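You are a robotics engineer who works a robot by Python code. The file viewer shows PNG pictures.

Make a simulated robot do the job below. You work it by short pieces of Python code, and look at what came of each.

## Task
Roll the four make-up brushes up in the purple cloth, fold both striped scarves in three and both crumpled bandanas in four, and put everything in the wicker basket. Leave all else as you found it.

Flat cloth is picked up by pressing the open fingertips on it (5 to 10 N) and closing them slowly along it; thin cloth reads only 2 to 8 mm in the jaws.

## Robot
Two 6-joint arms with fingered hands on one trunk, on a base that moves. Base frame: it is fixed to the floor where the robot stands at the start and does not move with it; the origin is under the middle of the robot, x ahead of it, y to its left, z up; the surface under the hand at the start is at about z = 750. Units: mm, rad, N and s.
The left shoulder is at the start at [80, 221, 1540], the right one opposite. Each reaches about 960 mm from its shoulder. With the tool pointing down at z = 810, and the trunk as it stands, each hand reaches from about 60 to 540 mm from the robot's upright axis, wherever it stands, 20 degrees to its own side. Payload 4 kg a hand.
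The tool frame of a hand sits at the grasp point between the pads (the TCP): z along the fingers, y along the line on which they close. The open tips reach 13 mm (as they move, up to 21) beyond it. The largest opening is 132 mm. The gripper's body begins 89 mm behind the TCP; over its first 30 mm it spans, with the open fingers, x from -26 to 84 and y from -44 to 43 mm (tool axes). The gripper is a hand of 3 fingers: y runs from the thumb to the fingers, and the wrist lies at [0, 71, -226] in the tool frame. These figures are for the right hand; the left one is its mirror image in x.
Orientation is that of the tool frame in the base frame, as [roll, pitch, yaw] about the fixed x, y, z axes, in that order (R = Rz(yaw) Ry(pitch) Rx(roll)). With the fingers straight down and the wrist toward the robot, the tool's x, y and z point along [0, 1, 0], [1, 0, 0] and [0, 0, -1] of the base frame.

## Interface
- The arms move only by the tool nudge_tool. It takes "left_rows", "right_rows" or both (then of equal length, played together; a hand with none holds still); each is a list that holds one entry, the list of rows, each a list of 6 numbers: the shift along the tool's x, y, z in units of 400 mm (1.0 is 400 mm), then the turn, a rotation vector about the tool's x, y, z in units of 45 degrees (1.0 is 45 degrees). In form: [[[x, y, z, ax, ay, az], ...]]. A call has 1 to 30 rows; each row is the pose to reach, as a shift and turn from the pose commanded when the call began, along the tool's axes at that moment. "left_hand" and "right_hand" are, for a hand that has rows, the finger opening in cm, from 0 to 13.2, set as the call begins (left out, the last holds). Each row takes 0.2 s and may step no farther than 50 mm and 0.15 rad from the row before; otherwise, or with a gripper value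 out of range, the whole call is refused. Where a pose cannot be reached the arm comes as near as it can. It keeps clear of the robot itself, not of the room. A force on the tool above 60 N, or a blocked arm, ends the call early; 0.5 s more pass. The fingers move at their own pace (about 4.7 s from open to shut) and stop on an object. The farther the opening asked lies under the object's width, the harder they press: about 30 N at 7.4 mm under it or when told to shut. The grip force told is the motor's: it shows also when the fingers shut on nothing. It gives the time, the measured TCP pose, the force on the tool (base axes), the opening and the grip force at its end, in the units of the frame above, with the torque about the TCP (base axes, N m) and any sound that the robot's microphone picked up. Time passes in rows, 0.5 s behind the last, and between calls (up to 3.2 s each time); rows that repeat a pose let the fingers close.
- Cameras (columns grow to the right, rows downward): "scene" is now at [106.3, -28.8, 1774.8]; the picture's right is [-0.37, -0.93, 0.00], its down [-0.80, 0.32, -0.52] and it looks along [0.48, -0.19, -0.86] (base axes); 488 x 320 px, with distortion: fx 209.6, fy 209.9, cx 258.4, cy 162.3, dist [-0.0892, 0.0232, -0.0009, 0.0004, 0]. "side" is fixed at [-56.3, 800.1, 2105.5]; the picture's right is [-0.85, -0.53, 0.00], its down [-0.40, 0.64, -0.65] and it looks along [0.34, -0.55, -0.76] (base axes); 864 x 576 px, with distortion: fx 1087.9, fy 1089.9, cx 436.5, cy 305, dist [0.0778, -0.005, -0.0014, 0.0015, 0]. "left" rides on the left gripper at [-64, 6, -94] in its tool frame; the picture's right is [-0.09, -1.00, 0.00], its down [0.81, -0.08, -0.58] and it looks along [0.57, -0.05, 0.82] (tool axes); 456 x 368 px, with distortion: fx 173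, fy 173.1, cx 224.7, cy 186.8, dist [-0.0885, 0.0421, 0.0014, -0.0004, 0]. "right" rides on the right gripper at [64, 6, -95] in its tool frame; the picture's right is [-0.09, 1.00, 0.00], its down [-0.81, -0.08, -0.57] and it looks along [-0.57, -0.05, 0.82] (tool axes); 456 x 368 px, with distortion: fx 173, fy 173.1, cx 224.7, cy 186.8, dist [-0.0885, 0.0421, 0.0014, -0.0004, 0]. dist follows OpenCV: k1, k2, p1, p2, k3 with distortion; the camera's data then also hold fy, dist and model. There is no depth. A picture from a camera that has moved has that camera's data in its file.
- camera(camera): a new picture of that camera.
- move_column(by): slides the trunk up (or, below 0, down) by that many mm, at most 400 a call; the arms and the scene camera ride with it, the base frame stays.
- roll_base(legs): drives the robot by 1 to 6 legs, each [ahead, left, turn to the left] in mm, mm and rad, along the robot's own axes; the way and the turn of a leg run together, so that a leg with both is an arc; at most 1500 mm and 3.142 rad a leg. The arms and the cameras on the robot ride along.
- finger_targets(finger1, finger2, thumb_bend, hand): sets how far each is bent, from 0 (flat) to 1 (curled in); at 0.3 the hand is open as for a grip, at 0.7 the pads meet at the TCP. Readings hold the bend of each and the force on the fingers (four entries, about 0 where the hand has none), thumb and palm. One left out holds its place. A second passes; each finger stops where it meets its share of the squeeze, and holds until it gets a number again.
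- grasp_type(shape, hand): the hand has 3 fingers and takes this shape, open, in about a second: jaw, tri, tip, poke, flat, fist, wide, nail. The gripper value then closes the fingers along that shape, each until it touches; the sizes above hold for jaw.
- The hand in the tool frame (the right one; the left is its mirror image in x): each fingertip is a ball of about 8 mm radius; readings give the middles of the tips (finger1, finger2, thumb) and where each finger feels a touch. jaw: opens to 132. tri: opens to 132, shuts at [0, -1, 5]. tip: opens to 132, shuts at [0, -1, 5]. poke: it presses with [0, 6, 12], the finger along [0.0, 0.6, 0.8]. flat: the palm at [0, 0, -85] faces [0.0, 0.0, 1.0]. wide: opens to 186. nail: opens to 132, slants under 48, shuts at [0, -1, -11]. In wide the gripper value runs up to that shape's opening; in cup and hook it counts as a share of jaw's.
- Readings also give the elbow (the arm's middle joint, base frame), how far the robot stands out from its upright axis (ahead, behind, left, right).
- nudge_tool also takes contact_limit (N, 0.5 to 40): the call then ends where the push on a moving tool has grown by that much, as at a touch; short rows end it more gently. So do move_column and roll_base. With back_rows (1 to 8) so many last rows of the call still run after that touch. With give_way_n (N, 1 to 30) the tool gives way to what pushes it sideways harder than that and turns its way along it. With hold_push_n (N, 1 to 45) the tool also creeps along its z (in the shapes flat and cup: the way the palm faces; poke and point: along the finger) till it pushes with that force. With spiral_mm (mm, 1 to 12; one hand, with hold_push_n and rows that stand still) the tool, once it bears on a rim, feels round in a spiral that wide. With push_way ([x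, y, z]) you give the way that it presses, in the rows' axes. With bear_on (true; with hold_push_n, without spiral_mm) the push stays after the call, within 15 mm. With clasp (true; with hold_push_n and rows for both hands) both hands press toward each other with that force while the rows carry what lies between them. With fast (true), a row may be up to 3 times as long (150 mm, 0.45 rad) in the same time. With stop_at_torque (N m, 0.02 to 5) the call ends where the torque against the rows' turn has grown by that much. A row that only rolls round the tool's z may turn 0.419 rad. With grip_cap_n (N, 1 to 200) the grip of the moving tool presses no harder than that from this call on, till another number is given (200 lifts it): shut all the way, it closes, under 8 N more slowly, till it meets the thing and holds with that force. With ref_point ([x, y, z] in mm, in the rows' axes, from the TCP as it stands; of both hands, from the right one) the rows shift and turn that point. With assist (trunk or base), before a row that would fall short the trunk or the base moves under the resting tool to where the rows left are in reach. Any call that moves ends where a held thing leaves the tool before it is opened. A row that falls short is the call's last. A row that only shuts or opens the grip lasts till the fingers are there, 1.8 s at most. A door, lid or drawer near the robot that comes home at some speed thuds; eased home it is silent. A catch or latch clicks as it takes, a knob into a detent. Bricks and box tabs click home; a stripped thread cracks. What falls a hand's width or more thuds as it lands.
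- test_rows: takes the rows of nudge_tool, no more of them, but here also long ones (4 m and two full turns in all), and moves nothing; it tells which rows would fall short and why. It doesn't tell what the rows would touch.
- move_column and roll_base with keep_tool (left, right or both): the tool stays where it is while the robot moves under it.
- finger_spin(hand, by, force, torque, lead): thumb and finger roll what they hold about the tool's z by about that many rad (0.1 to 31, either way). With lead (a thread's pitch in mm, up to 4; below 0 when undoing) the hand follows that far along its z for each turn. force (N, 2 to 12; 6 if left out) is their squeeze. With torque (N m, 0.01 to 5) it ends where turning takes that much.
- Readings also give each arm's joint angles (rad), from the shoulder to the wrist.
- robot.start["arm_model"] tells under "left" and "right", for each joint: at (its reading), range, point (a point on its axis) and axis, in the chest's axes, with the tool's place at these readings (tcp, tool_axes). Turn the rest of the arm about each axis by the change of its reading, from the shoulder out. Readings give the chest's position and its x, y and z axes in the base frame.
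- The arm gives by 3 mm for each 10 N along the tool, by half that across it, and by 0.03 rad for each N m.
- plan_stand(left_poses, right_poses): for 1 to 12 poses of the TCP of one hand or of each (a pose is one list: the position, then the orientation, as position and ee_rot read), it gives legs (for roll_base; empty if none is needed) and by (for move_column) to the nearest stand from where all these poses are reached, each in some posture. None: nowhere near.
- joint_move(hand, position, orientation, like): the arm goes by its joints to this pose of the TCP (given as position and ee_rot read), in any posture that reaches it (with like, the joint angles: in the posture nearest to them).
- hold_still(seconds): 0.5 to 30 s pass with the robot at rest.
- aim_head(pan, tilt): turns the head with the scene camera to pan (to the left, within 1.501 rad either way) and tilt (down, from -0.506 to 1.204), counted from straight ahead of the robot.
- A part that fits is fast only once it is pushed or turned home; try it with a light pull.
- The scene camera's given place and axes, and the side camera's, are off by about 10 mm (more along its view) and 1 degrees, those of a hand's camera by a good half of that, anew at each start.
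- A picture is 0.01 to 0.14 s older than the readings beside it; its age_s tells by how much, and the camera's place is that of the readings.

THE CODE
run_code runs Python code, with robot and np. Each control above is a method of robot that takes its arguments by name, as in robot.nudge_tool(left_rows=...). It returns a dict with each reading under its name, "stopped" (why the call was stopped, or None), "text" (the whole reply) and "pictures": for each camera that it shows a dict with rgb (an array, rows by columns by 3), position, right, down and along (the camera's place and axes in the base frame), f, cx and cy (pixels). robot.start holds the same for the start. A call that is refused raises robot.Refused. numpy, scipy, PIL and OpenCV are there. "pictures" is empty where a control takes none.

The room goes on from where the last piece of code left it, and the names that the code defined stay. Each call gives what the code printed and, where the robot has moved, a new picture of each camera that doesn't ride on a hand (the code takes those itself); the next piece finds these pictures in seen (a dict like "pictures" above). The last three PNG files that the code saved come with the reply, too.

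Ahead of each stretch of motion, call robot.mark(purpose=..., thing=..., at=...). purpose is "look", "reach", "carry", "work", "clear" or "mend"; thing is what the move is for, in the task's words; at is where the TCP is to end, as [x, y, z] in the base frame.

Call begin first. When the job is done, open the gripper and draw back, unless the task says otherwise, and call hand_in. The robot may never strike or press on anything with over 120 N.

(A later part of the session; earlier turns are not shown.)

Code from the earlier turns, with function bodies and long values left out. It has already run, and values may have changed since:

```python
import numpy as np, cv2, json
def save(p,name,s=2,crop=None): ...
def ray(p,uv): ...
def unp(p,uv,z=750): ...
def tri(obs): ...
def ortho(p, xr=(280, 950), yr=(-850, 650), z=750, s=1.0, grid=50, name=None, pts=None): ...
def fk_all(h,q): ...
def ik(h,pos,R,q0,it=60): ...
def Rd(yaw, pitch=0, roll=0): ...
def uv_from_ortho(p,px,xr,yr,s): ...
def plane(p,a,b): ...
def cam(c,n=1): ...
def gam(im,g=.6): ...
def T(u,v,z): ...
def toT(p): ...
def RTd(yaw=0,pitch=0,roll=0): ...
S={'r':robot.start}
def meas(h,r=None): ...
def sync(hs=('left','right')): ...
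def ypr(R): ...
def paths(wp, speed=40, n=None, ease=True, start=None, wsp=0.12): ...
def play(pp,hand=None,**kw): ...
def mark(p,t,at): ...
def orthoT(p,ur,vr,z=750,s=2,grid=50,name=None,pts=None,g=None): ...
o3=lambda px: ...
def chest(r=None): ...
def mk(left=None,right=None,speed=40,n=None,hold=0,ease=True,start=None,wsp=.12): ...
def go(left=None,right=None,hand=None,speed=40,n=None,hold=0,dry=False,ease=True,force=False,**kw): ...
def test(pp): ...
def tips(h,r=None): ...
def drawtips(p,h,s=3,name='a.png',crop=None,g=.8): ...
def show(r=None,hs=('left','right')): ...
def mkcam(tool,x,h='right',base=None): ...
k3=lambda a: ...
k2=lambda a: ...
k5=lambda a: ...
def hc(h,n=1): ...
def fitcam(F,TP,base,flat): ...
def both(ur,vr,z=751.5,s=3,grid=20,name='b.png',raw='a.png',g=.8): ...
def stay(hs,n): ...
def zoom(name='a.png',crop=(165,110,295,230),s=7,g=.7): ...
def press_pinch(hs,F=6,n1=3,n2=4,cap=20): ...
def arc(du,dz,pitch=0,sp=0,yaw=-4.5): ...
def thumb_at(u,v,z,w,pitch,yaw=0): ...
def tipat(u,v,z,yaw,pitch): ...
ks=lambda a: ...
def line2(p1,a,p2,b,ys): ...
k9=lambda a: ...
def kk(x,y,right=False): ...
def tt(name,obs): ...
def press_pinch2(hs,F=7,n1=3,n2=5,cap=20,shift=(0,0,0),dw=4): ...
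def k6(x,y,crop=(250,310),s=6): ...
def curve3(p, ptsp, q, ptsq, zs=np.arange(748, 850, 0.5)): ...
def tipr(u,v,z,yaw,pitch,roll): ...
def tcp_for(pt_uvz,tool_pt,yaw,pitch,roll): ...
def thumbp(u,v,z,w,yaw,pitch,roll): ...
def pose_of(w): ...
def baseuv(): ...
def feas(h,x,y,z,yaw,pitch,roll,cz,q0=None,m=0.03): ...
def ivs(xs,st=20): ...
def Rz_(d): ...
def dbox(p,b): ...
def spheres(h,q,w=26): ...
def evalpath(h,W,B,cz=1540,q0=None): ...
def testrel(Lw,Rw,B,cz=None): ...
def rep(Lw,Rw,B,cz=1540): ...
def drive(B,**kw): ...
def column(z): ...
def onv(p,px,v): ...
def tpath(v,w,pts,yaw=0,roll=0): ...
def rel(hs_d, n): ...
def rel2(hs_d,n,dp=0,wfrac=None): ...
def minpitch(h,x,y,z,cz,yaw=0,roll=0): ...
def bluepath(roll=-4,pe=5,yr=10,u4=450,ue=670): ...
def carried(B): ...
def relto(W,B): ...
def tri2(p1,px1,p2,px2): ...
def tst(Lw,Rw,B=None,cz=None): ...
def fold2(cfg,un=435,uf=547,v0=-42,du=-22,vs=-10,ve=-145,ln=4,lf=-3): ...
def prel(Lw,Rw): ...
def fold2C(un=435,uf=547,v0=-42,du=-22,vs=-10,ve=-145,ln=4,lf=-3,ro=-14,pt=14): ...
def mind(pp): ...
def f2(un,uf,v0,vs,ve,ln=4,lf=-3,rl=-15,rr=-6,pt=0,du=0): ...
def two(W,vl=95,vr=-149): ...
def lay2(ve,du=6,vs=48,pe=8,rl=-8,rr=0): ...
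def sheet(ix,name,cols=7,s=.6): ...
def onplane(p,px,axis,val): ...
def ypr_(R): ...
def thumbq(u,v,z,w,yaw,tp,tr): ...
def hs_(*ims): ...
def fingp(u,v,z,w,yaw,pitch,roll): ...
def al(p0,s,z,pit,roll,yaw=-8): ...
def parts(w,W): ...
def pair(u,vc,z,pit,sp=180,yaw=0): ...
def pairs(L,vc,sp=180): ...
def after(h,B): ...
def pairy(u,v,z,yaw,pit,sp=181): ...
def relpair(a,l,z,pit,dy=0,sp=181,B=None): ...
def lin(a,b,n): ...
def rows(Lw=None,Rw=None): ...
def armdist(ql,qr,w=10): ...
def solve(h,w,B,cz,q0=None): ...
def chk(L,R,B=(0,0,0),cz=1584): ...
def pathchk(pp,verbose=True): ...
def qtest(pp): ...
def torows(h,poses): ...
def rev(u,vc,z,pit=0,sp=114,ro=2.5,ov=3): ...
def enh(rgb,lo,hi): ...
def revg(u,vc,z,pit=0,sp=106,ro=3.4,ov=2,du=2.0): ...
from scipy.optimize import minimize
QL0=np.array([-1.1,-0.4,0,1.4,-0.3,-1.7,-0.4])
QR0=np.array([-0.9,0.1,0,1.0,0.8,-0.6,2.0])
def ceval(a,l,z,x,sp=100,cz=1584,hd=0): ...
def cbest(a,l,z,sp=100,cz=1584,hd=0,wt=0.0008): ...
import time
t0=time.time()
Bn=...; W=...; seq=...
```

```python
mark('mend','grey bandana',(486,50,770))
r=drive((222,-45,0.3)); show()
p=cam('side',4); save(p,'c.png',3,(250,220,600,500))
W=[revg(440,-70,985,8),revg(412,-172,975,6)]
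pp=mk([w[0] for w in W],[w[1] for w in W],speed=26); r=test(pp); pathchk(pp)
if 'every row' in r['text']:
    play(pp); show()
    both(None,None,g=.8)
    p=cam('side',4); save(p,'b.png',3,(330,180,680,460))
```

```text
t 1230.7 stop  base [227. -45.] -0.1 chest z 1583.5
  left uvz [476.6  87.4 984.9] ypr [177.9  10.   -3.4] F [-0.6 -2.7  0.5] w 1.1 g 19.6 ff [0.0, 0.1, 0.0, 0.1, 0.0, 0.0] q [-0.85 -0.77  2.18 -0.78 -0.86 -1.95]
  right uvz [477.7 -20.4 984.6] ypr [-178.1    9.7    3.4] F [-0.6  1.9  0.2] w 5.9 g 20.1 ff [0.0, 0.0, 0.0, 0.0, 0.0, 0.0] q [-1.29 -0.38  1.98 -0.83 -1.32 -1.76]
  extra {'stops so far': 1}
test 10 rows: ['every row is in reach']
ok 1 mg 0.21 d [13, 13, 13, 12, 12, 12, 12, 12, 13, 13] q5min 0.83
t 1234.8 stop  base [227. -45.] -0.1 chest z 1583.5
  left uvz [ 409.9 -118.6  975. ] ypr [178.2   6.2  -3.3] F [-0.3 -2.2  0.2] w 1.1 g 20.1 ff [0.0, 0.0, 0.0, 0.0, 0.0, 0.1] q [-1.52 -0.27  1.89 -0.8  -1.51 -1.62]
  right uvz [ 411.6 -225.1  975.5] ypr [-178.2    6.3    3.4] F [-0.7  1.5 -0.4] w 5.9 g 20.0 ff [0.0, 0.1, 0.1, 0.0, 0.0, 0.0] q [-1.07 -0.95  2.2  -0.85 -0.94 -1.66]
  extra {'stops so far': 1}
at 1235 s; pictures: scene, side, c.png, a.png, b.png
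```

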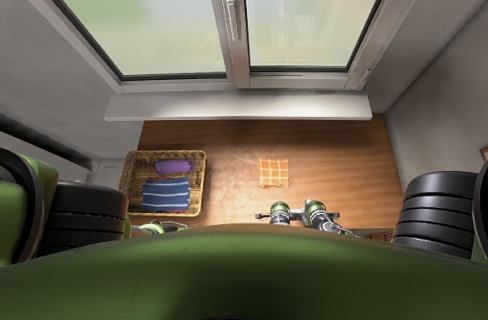

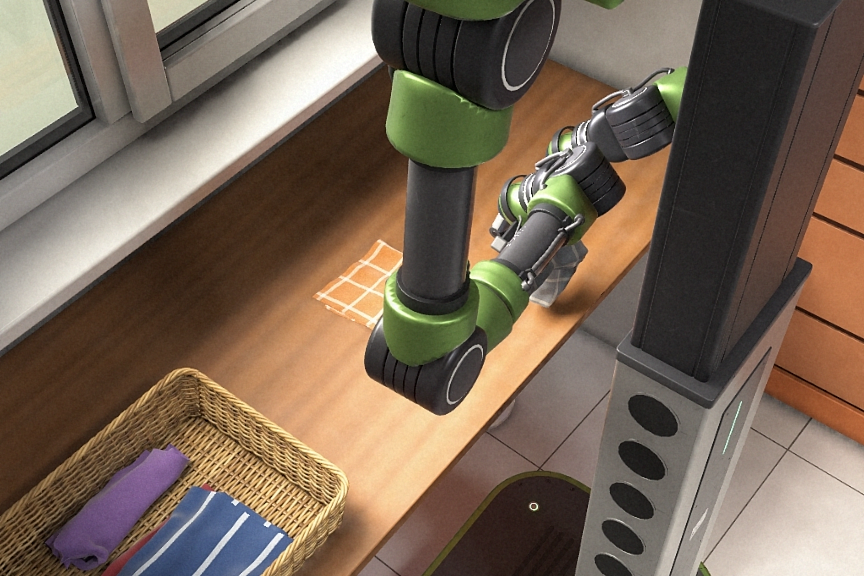

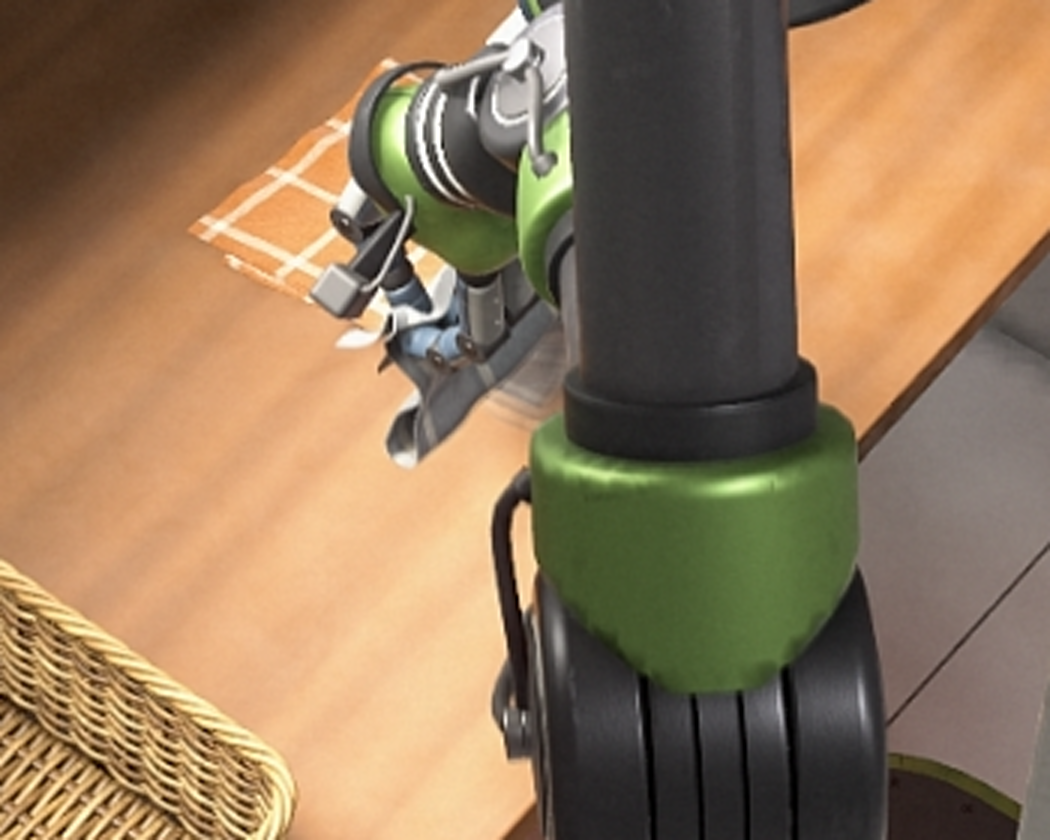

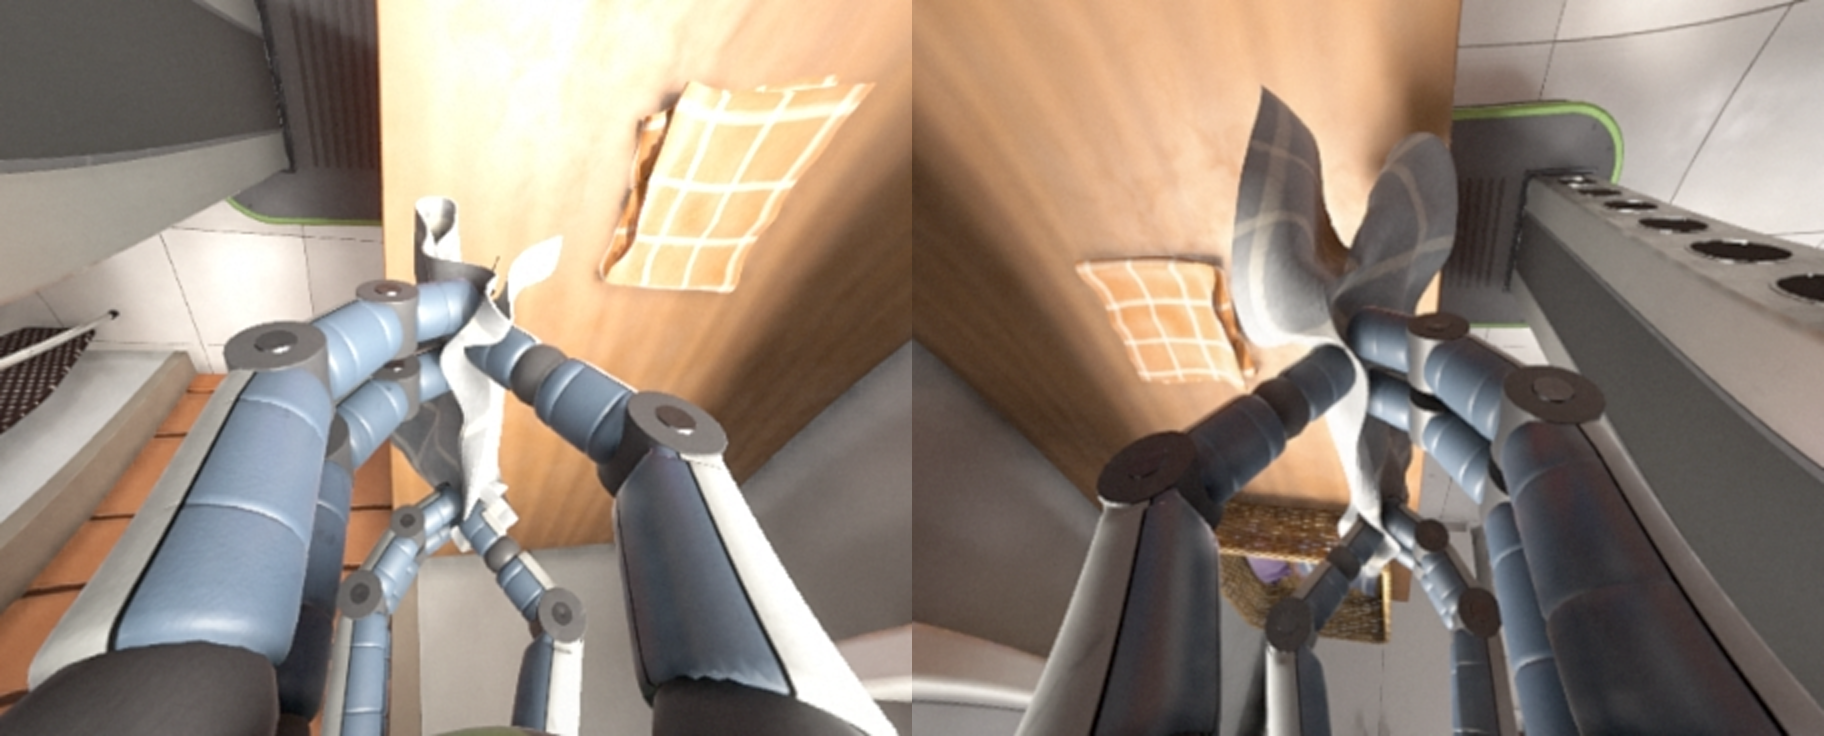

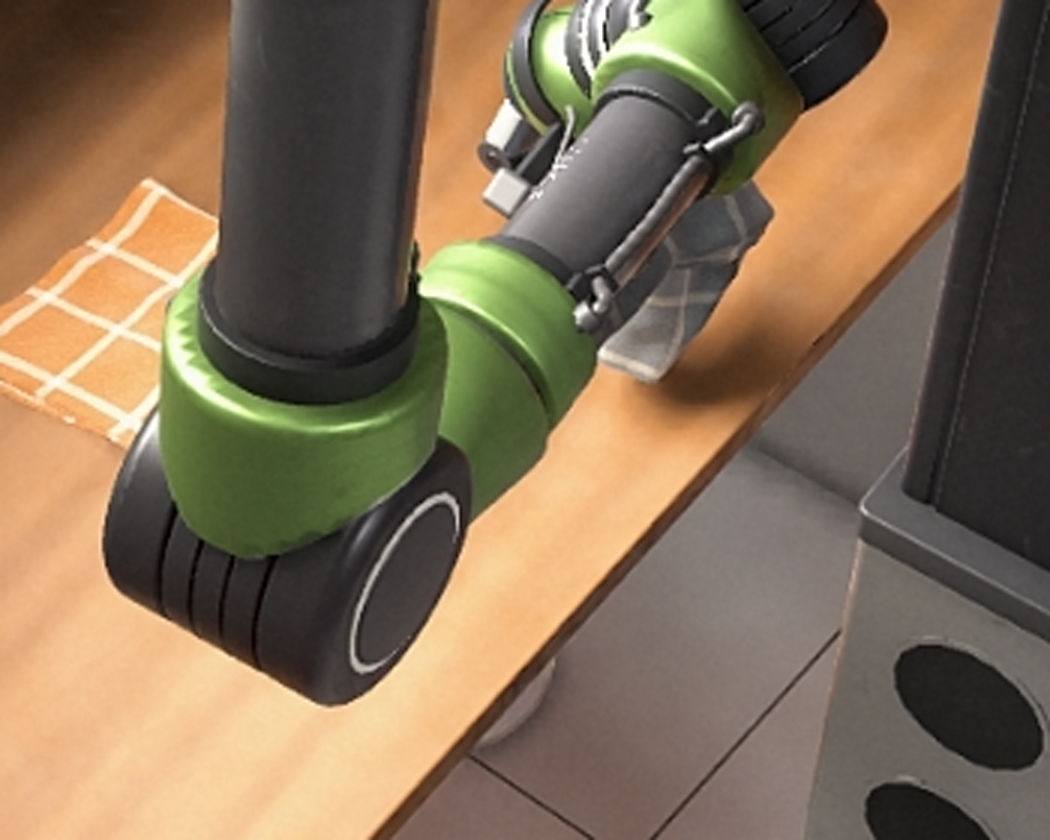

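```python
p=cam('side',2); print([onplane(p,(547,306),0,u) for u in (400,420,440)])
seq=[(412,-160,945,6),(424,-110,890,8),(443,-52,842,12)]
W=[revg(*s) for s in seq]
pp=mk([w[0] for w in W],[w[1] for w in W],speed=18); r=test(pp); pathchk(pp)
if 'every row' in r['text']:
    play(pp); show()
    both(None,None,g=.8)
    p=cam('side',4); save(p,'b.png',4,(400,220,640,420))
    orthoT(hc('right'),(340,620),(-360,-40),755,3,20,'c.png')
```

```text
[array([ 400., -188.,  825.]), array([ 420., -225.,  777.]), array([ 440., -261.,  729.])]
test 12 rows: ['every row is in reach']
ok 1 mg 0.22 d [13, 13, 13, 13, 13, 12, 12, 12, 12, 12, 12, 11] q5min 0.83
t 1238.2 stop  base [227. -45.] -0.1 chest z 1583.5
  left uvz [442.    2.9 841.7] ypr [177.7  12.   -3.2] F [-1.  -2.6  0.7] w 0.8 g 19.8 ff [0.0, 0.1, 0.0, 0.0, 0.0, 0.0] q [-1.42 -0.46  1.58 -1.02 -1.13 -1.26]
  right uvz [ 442.7 -103.9  842.3] ypr [-177.9   11.9    3.5] F [-0.9  1.2  0.2] w 5.9 g 20.0 ff [0.0, 0.0, 0.0, 0.0, 0.0, 0.0] q [-1.4  -0.48  1.6  -1.02 -1.11 -1.26]
  extra {'stops so far': 1}
at 1238 s; pictures: scene, side, a.png, b.png, c.png
```

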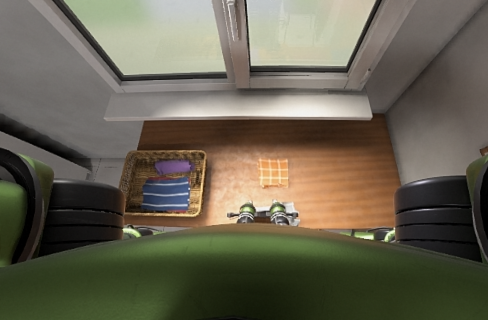

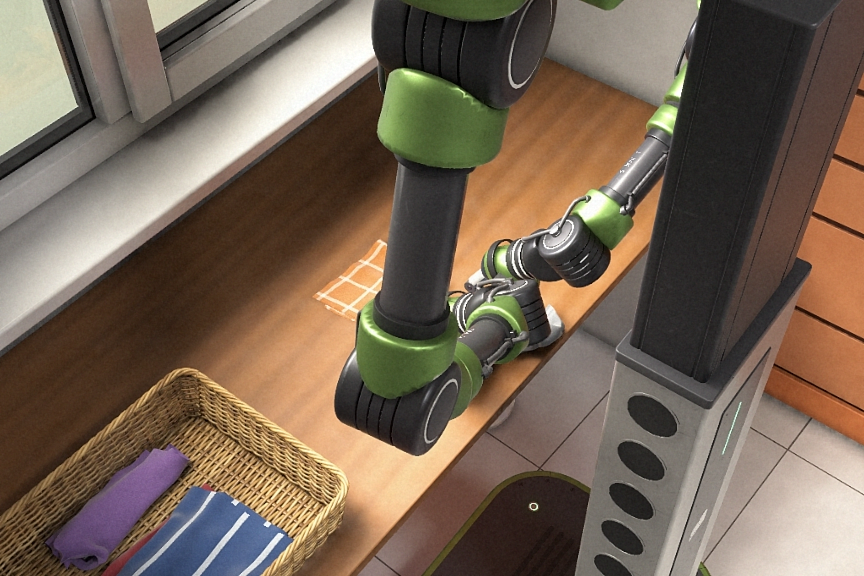

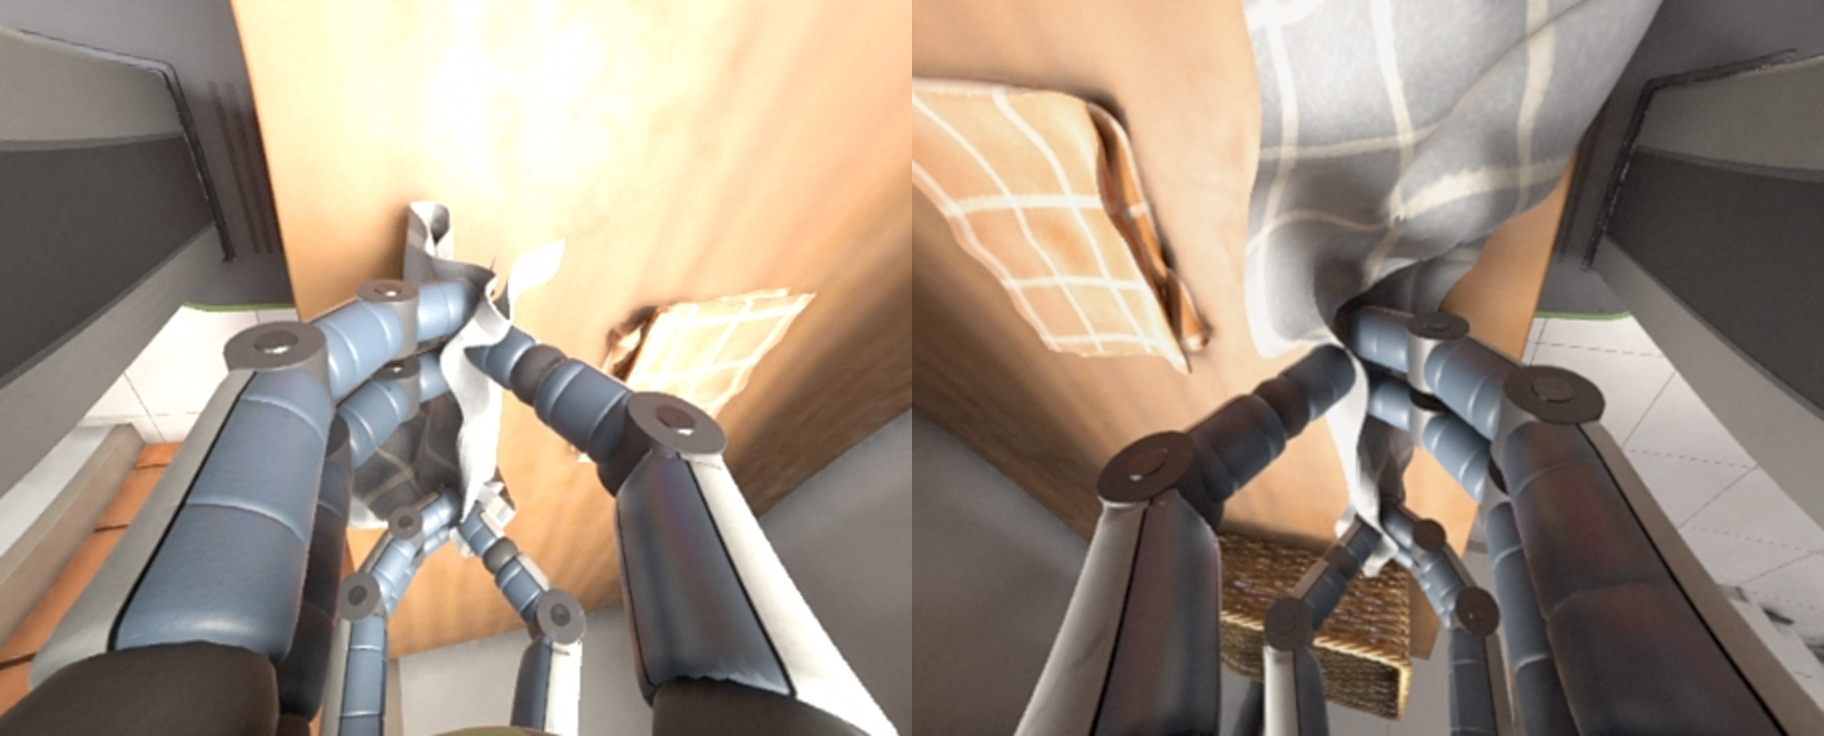

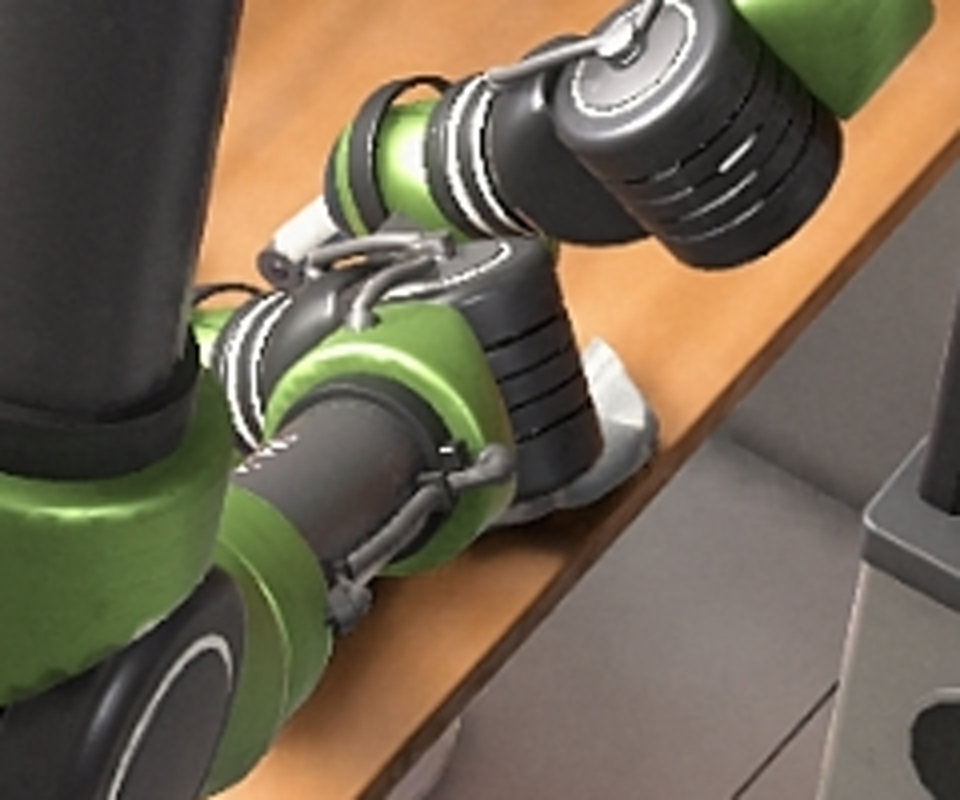

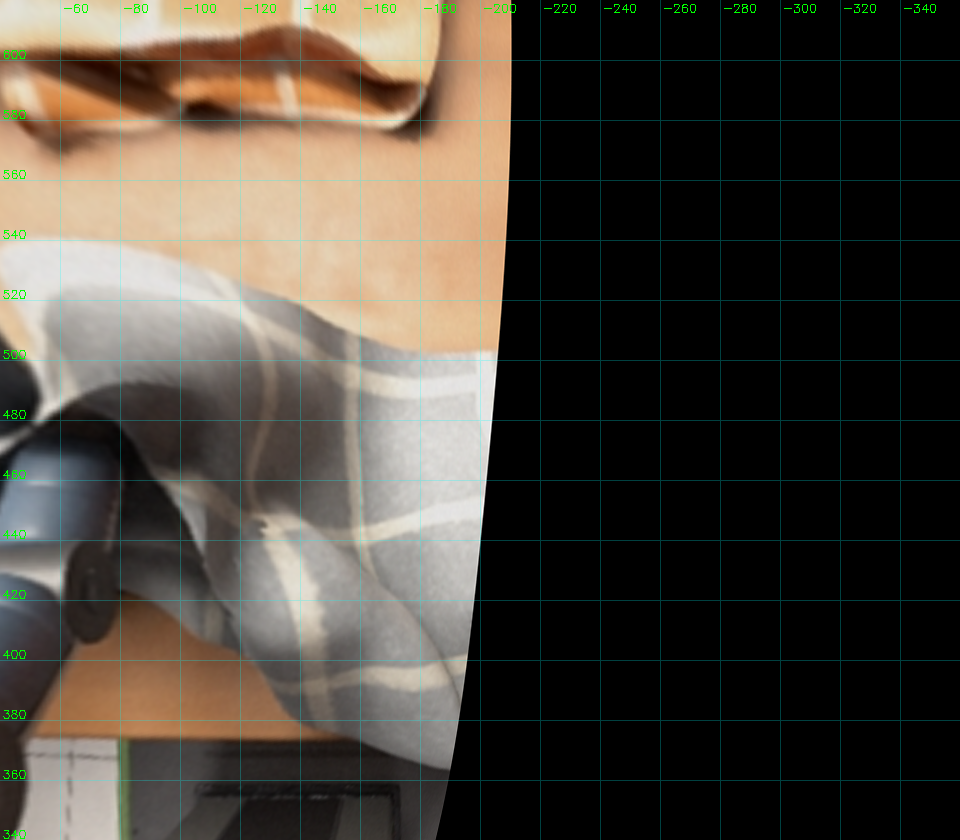

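```python
seq=[(440,-36,840,-6),(462,-6,814,-2),(485,22,792,10),(496,42,778,17),(497,46,769,6)]
W=[revg(*s) for s in seq]
pp=mk([w[0] for w in W],[w[1] for w in W],speed=16); r=test(pp); pathchk(pp)
if 'every row' in r['text']:
    play(pp); show()
    both(None,None,g=1.0)
    p=cam('side',4); save(p,'b.png',4,(380,250,620,450))
    orthoT(cam('scene',4),(340,640),(-280,200),755,3,20,'c.png')
```

```text
test 13 rows: ['every row is in reach']
ok 1 mg 0.52 d [12, 13, 14, 14, 14, 14, 14, 13, 12, 11, 11, 12, 13] q5min 0.35
t 1241.4 stop  base [227. -45.] -0.1 chest z 1583.5
  left uvz [496.1 101.6 769.2] ypr [177.9   6.2  -3.3] F [-0.9 -2.4  2.3] w 0.8 g 20.0 ff [0.0, 0.1, 0.1, 0.0, 0.1, 0.0] q [-0.55 -0.44  1.34 -1.18 -0.35 -1.58]
  right uvz [497.2  -5.2 769.8] ypr [-177.8    5.9    3.4] F [-0.9  2.2  1.1] w 5.7 g 20.6 ff [0.0, 0.0, 0.1, 0.1, 0.1, 0.0] q [-1.18 -0.1   1.09 -1.02 -0.85 -1.32]
  extra {'stops so far': 1}
at 1241 s; pictures: scene, side, a.png, b.png, c.png
```

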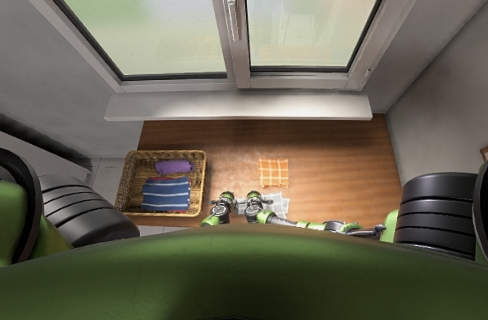

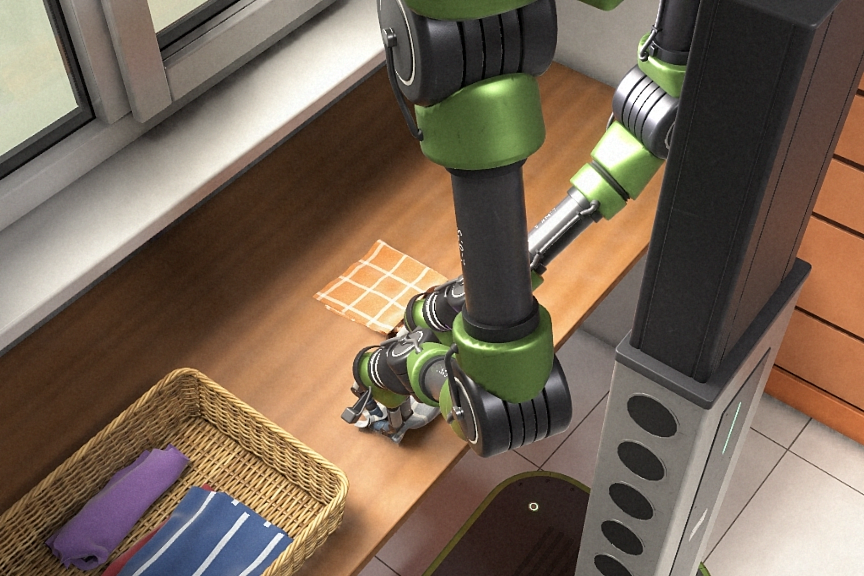

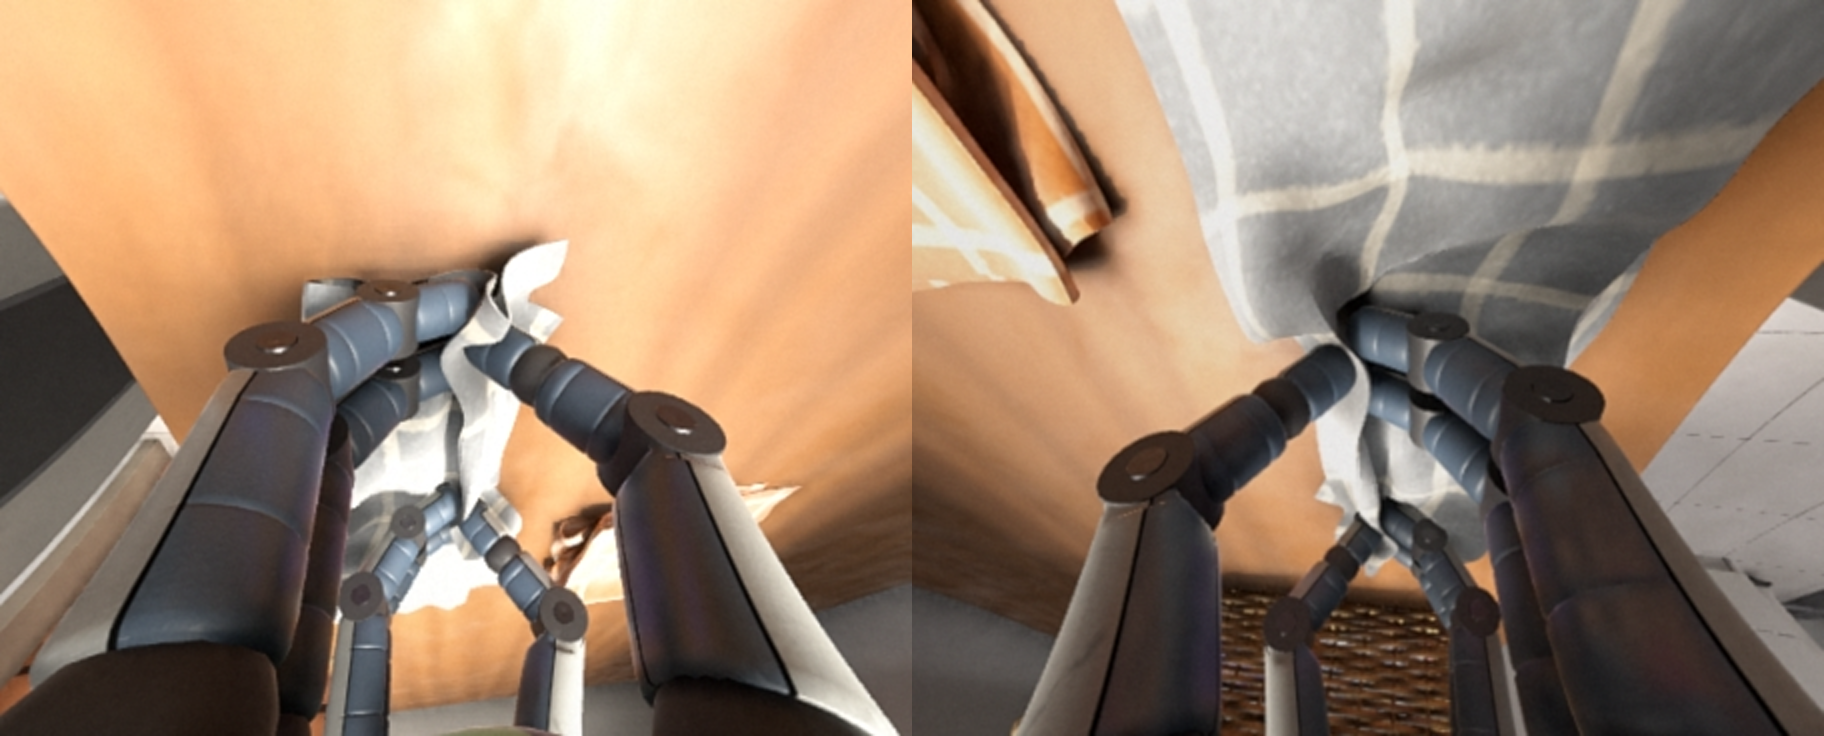

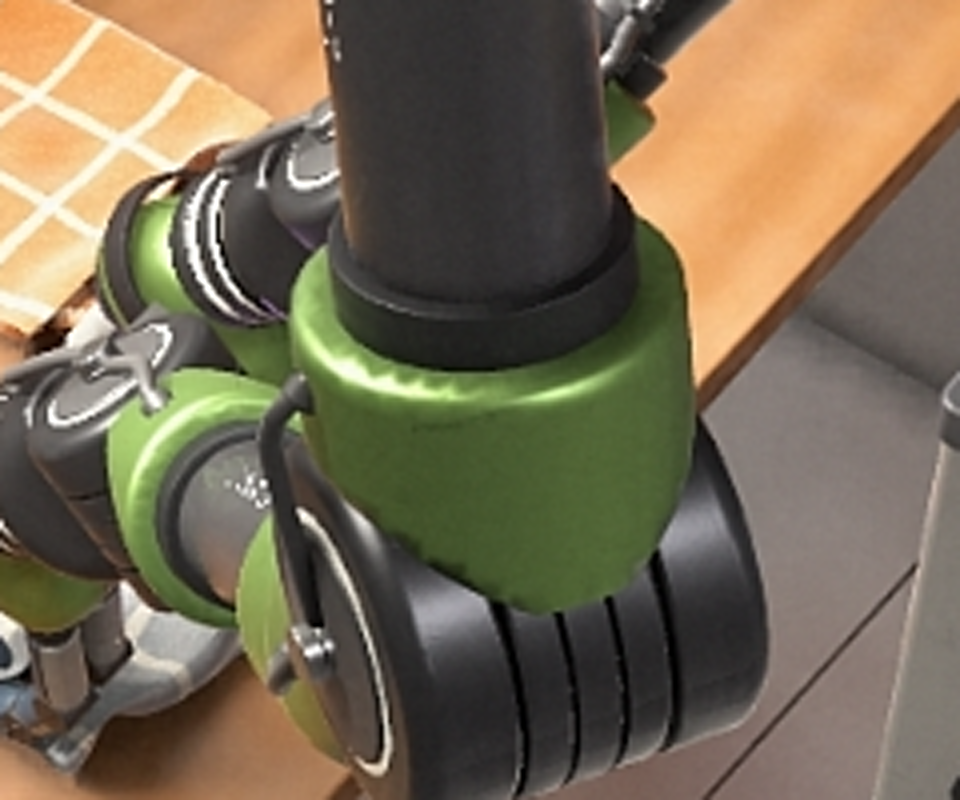

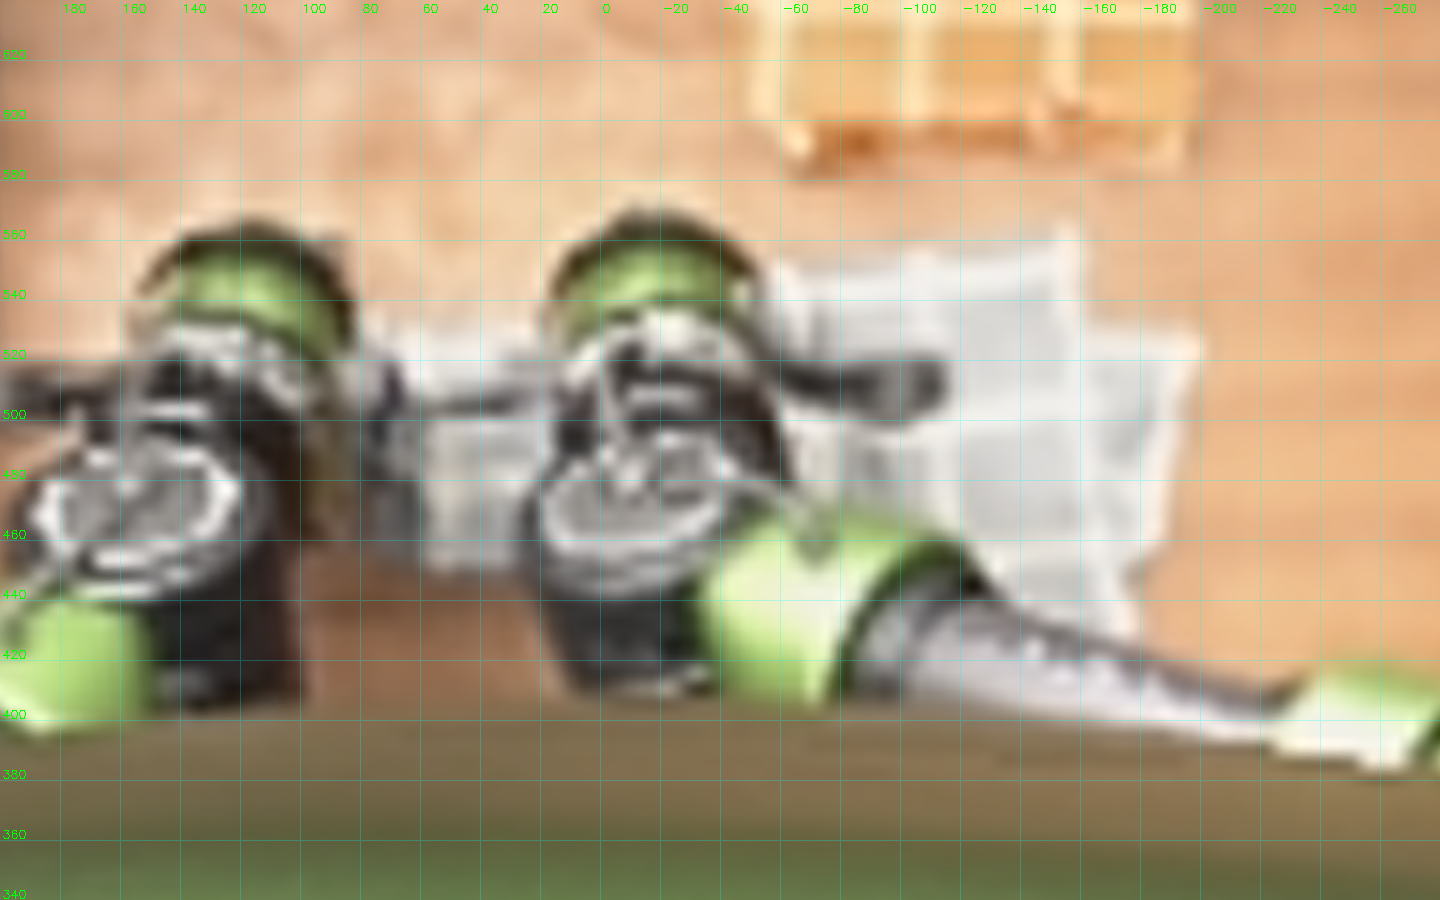

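```python
p=cam('side',6); save(p,'b.png',8,(335,380,465,460))
l=hc('left',4); r_=hc('right',4)
print('tube L',[onplane(l,(152,143),2,z) for z in (753,765,775)], [onplane(p,(396,442),2,z) for z in (753,765)])
both((360,600),((20,170),(-110,40)),z=757,s=4,g=1.0,raw='c.png',name='a.png')
```

```text
tube L [array([446., 115., 753.]), array([450., 120., 765.]), array([453., 125., 775.])] [array([460., 114., 753.]), array([455., 120., 765.])]
at 1241 s; pictures: b.png, c.png, a.png
```

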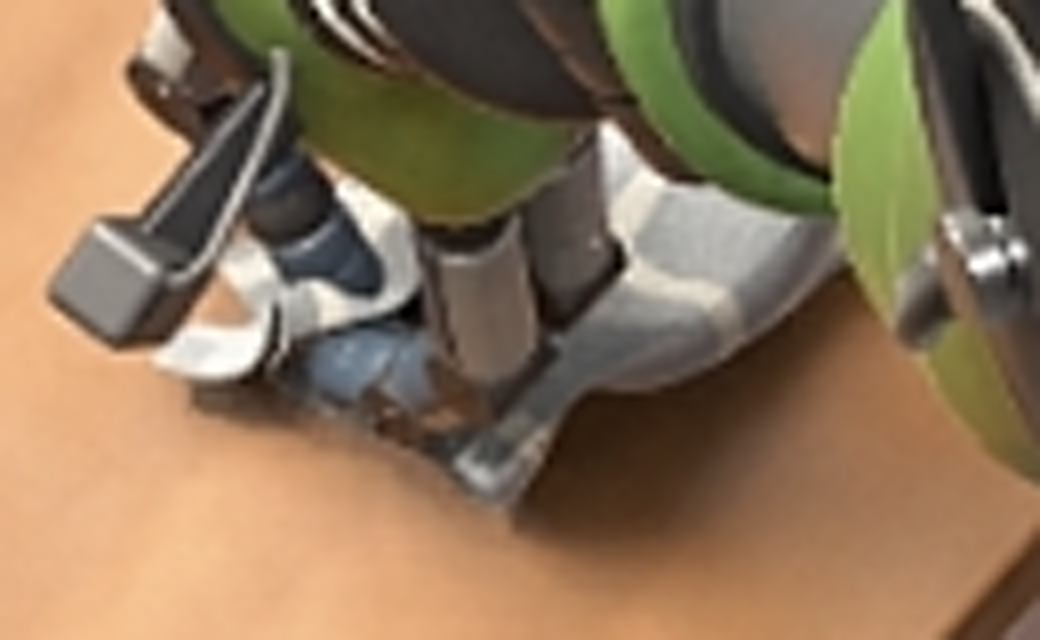

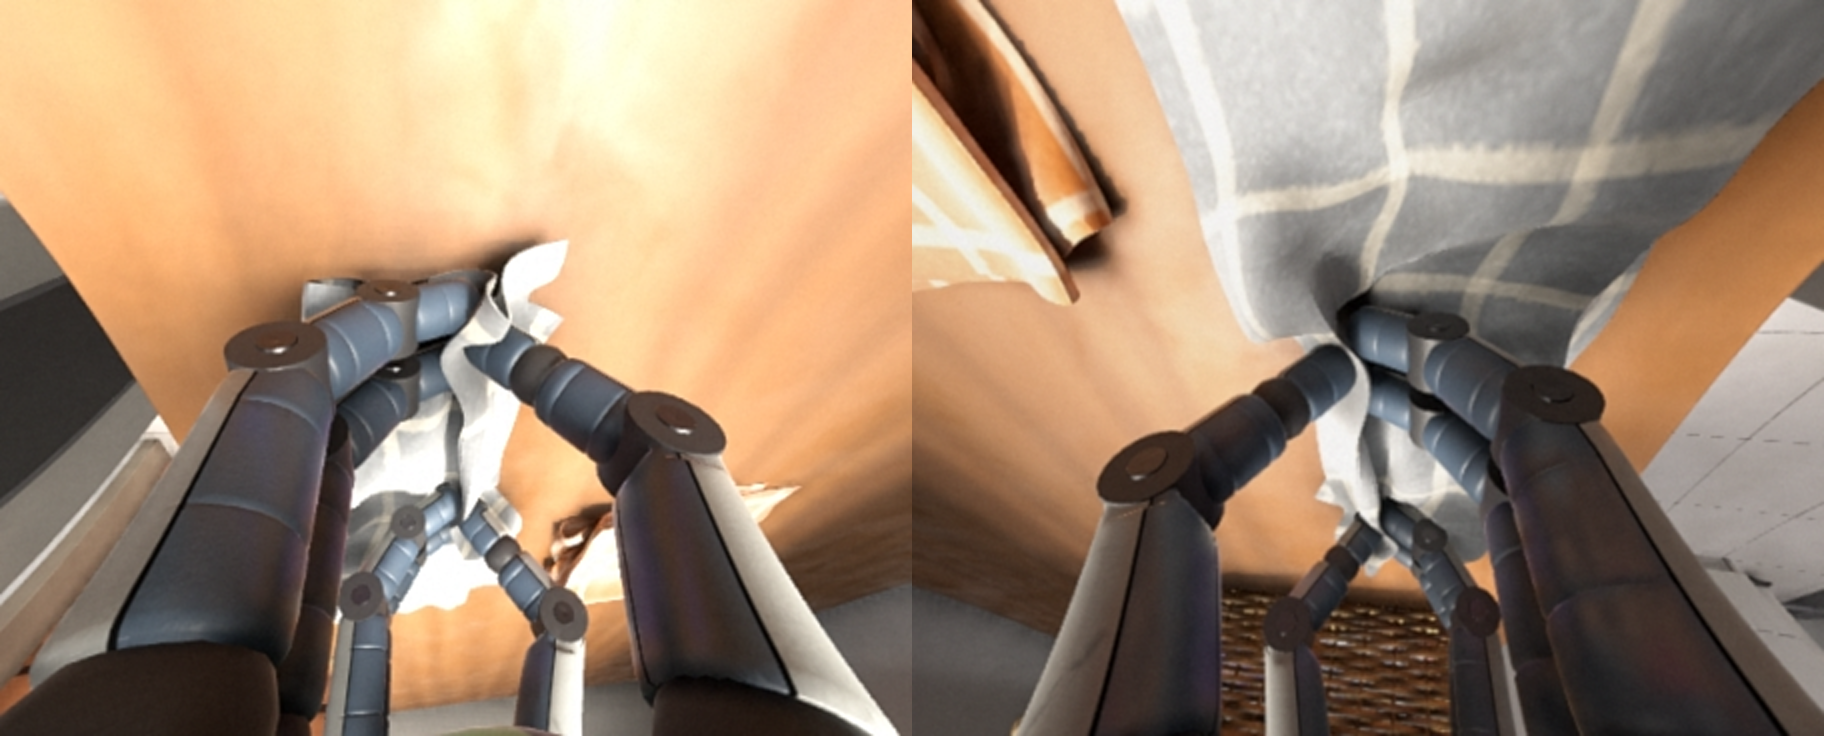

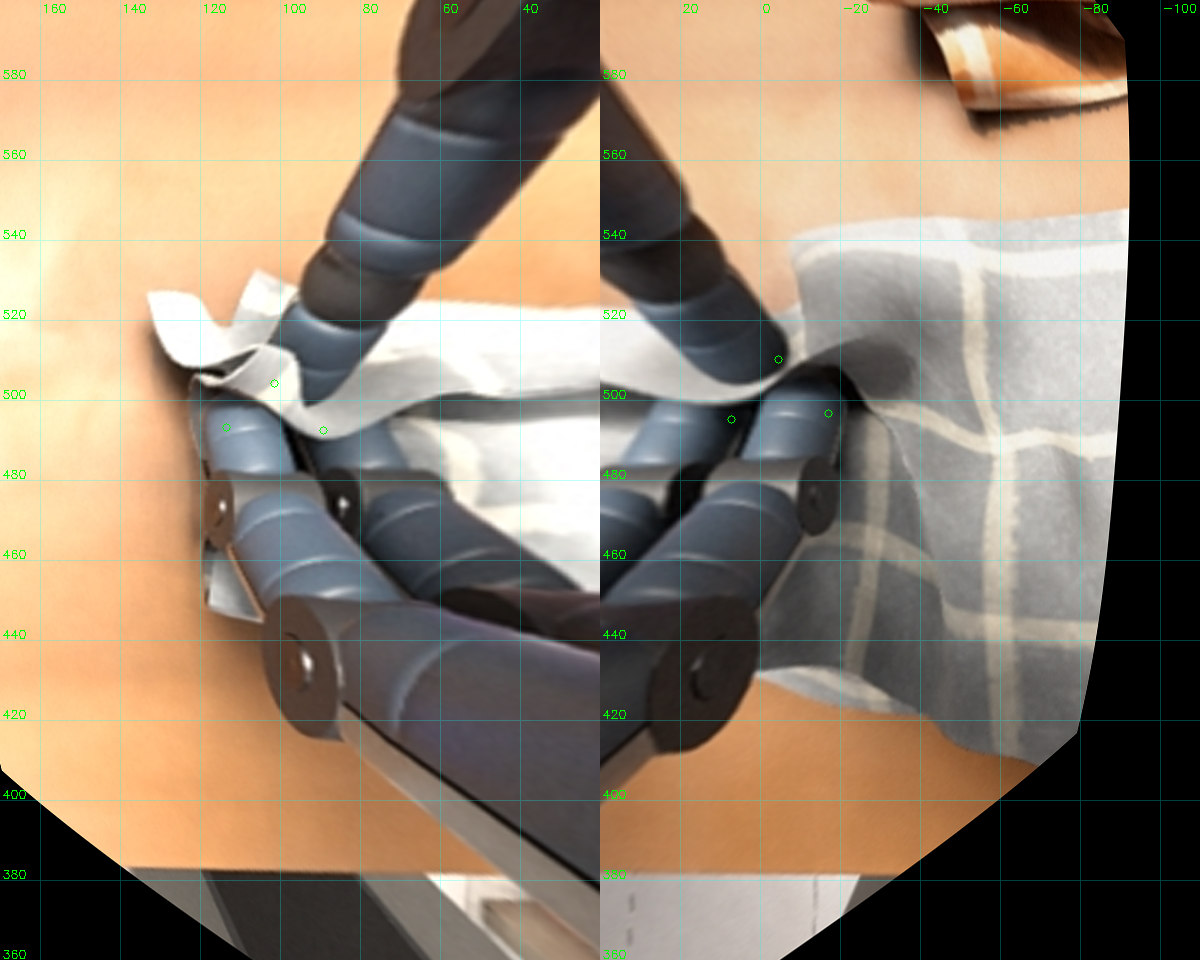

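```python
W=[revg(498,47,764.3,0.5)]
pp=mk([w[0] for w in W],[w[1] for w in W],n=2); play(pp); show()
a=revg(498,47,764.3,0.5); b_=revg(502,47,764.3,0.5); c=revg(502,47,772,0.5); d=revg(502,47,786,0.5); e=revg(502,47,800,0.5,sp=112)
Lw=lin(a[0],b_[0],8)+[c[0],d[0],e[0]]; Rw=lin(a[1],b_[1],8)+[c[1],d[1],e[1]]
if 2.5<S['r']['left_contact_force'][2]<12 and 2.5<S['r']['right_contact_force'][2]<12:
    r=play(rows(Lw,Rw),hand={'left':70,'right':70}); show()
    both((360,600),((20,170),(-130,60)),z=757,s=4,g=1.0)
    orthoT(cam('scene',4),(340,640),(-280,200),755,3,20,'c.png')
```

```text
t 1242.3 stop  base [227. -45.] -0.1 chest z 1583.6
  left uvz [497.3 101.5 766.5] ypr [178.3   0.8  -3.4] F [-0.3 -0.9  7.8] w 0.8 g 19.6 ff [0.0, 0.0, 0.1, 0.1, 0.0, 0.1] q [-0.46 -0.42  1.35 -0.77 -0.34 -2.04]
  right uvz [498.5  -4.8 765.1] ypr [-178.1    0.6    3.3] F [-1.   1.9  3.7] w 5.7 g 19.8 ff [0.1, 0.0, 0.1, 0.0, 0.0, 0.1] q [-1.1  -0.08  1.08 -0.89 -0.79 -1.46]
  extra {'stops so far': 1}
t 1247.3 stop  base [227. -45.] -0.1 chest z 1583.5
  left uvz [500.6 103.9 799.8] ypr [177.9   0.5  -3.3] F [-0.9 -0.3 -0.5] w 69.9 g 0.0 ff [0.0, 0.0, 0.0, 0.0, 0.0, 0.0] q [-0.43 -0.47  1.5  -0.56 -0.4  -2.29]
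  right uvz [502.7  -8.3 799.9] ypr [-178.1    0.6    3.3] F [-1.4 -0.   0. ] w 69.7 g 0.2 ff [0.1, 0.1, 0.1, 0.0, 0.0, 0.0] q [-1.09 -0.15  1.27 -0.81 -0.86 -1.6 ]
  extra {'stops so far': 1}
at 1247 s; pictures: scene, side, a.png, b.png, c.png
```

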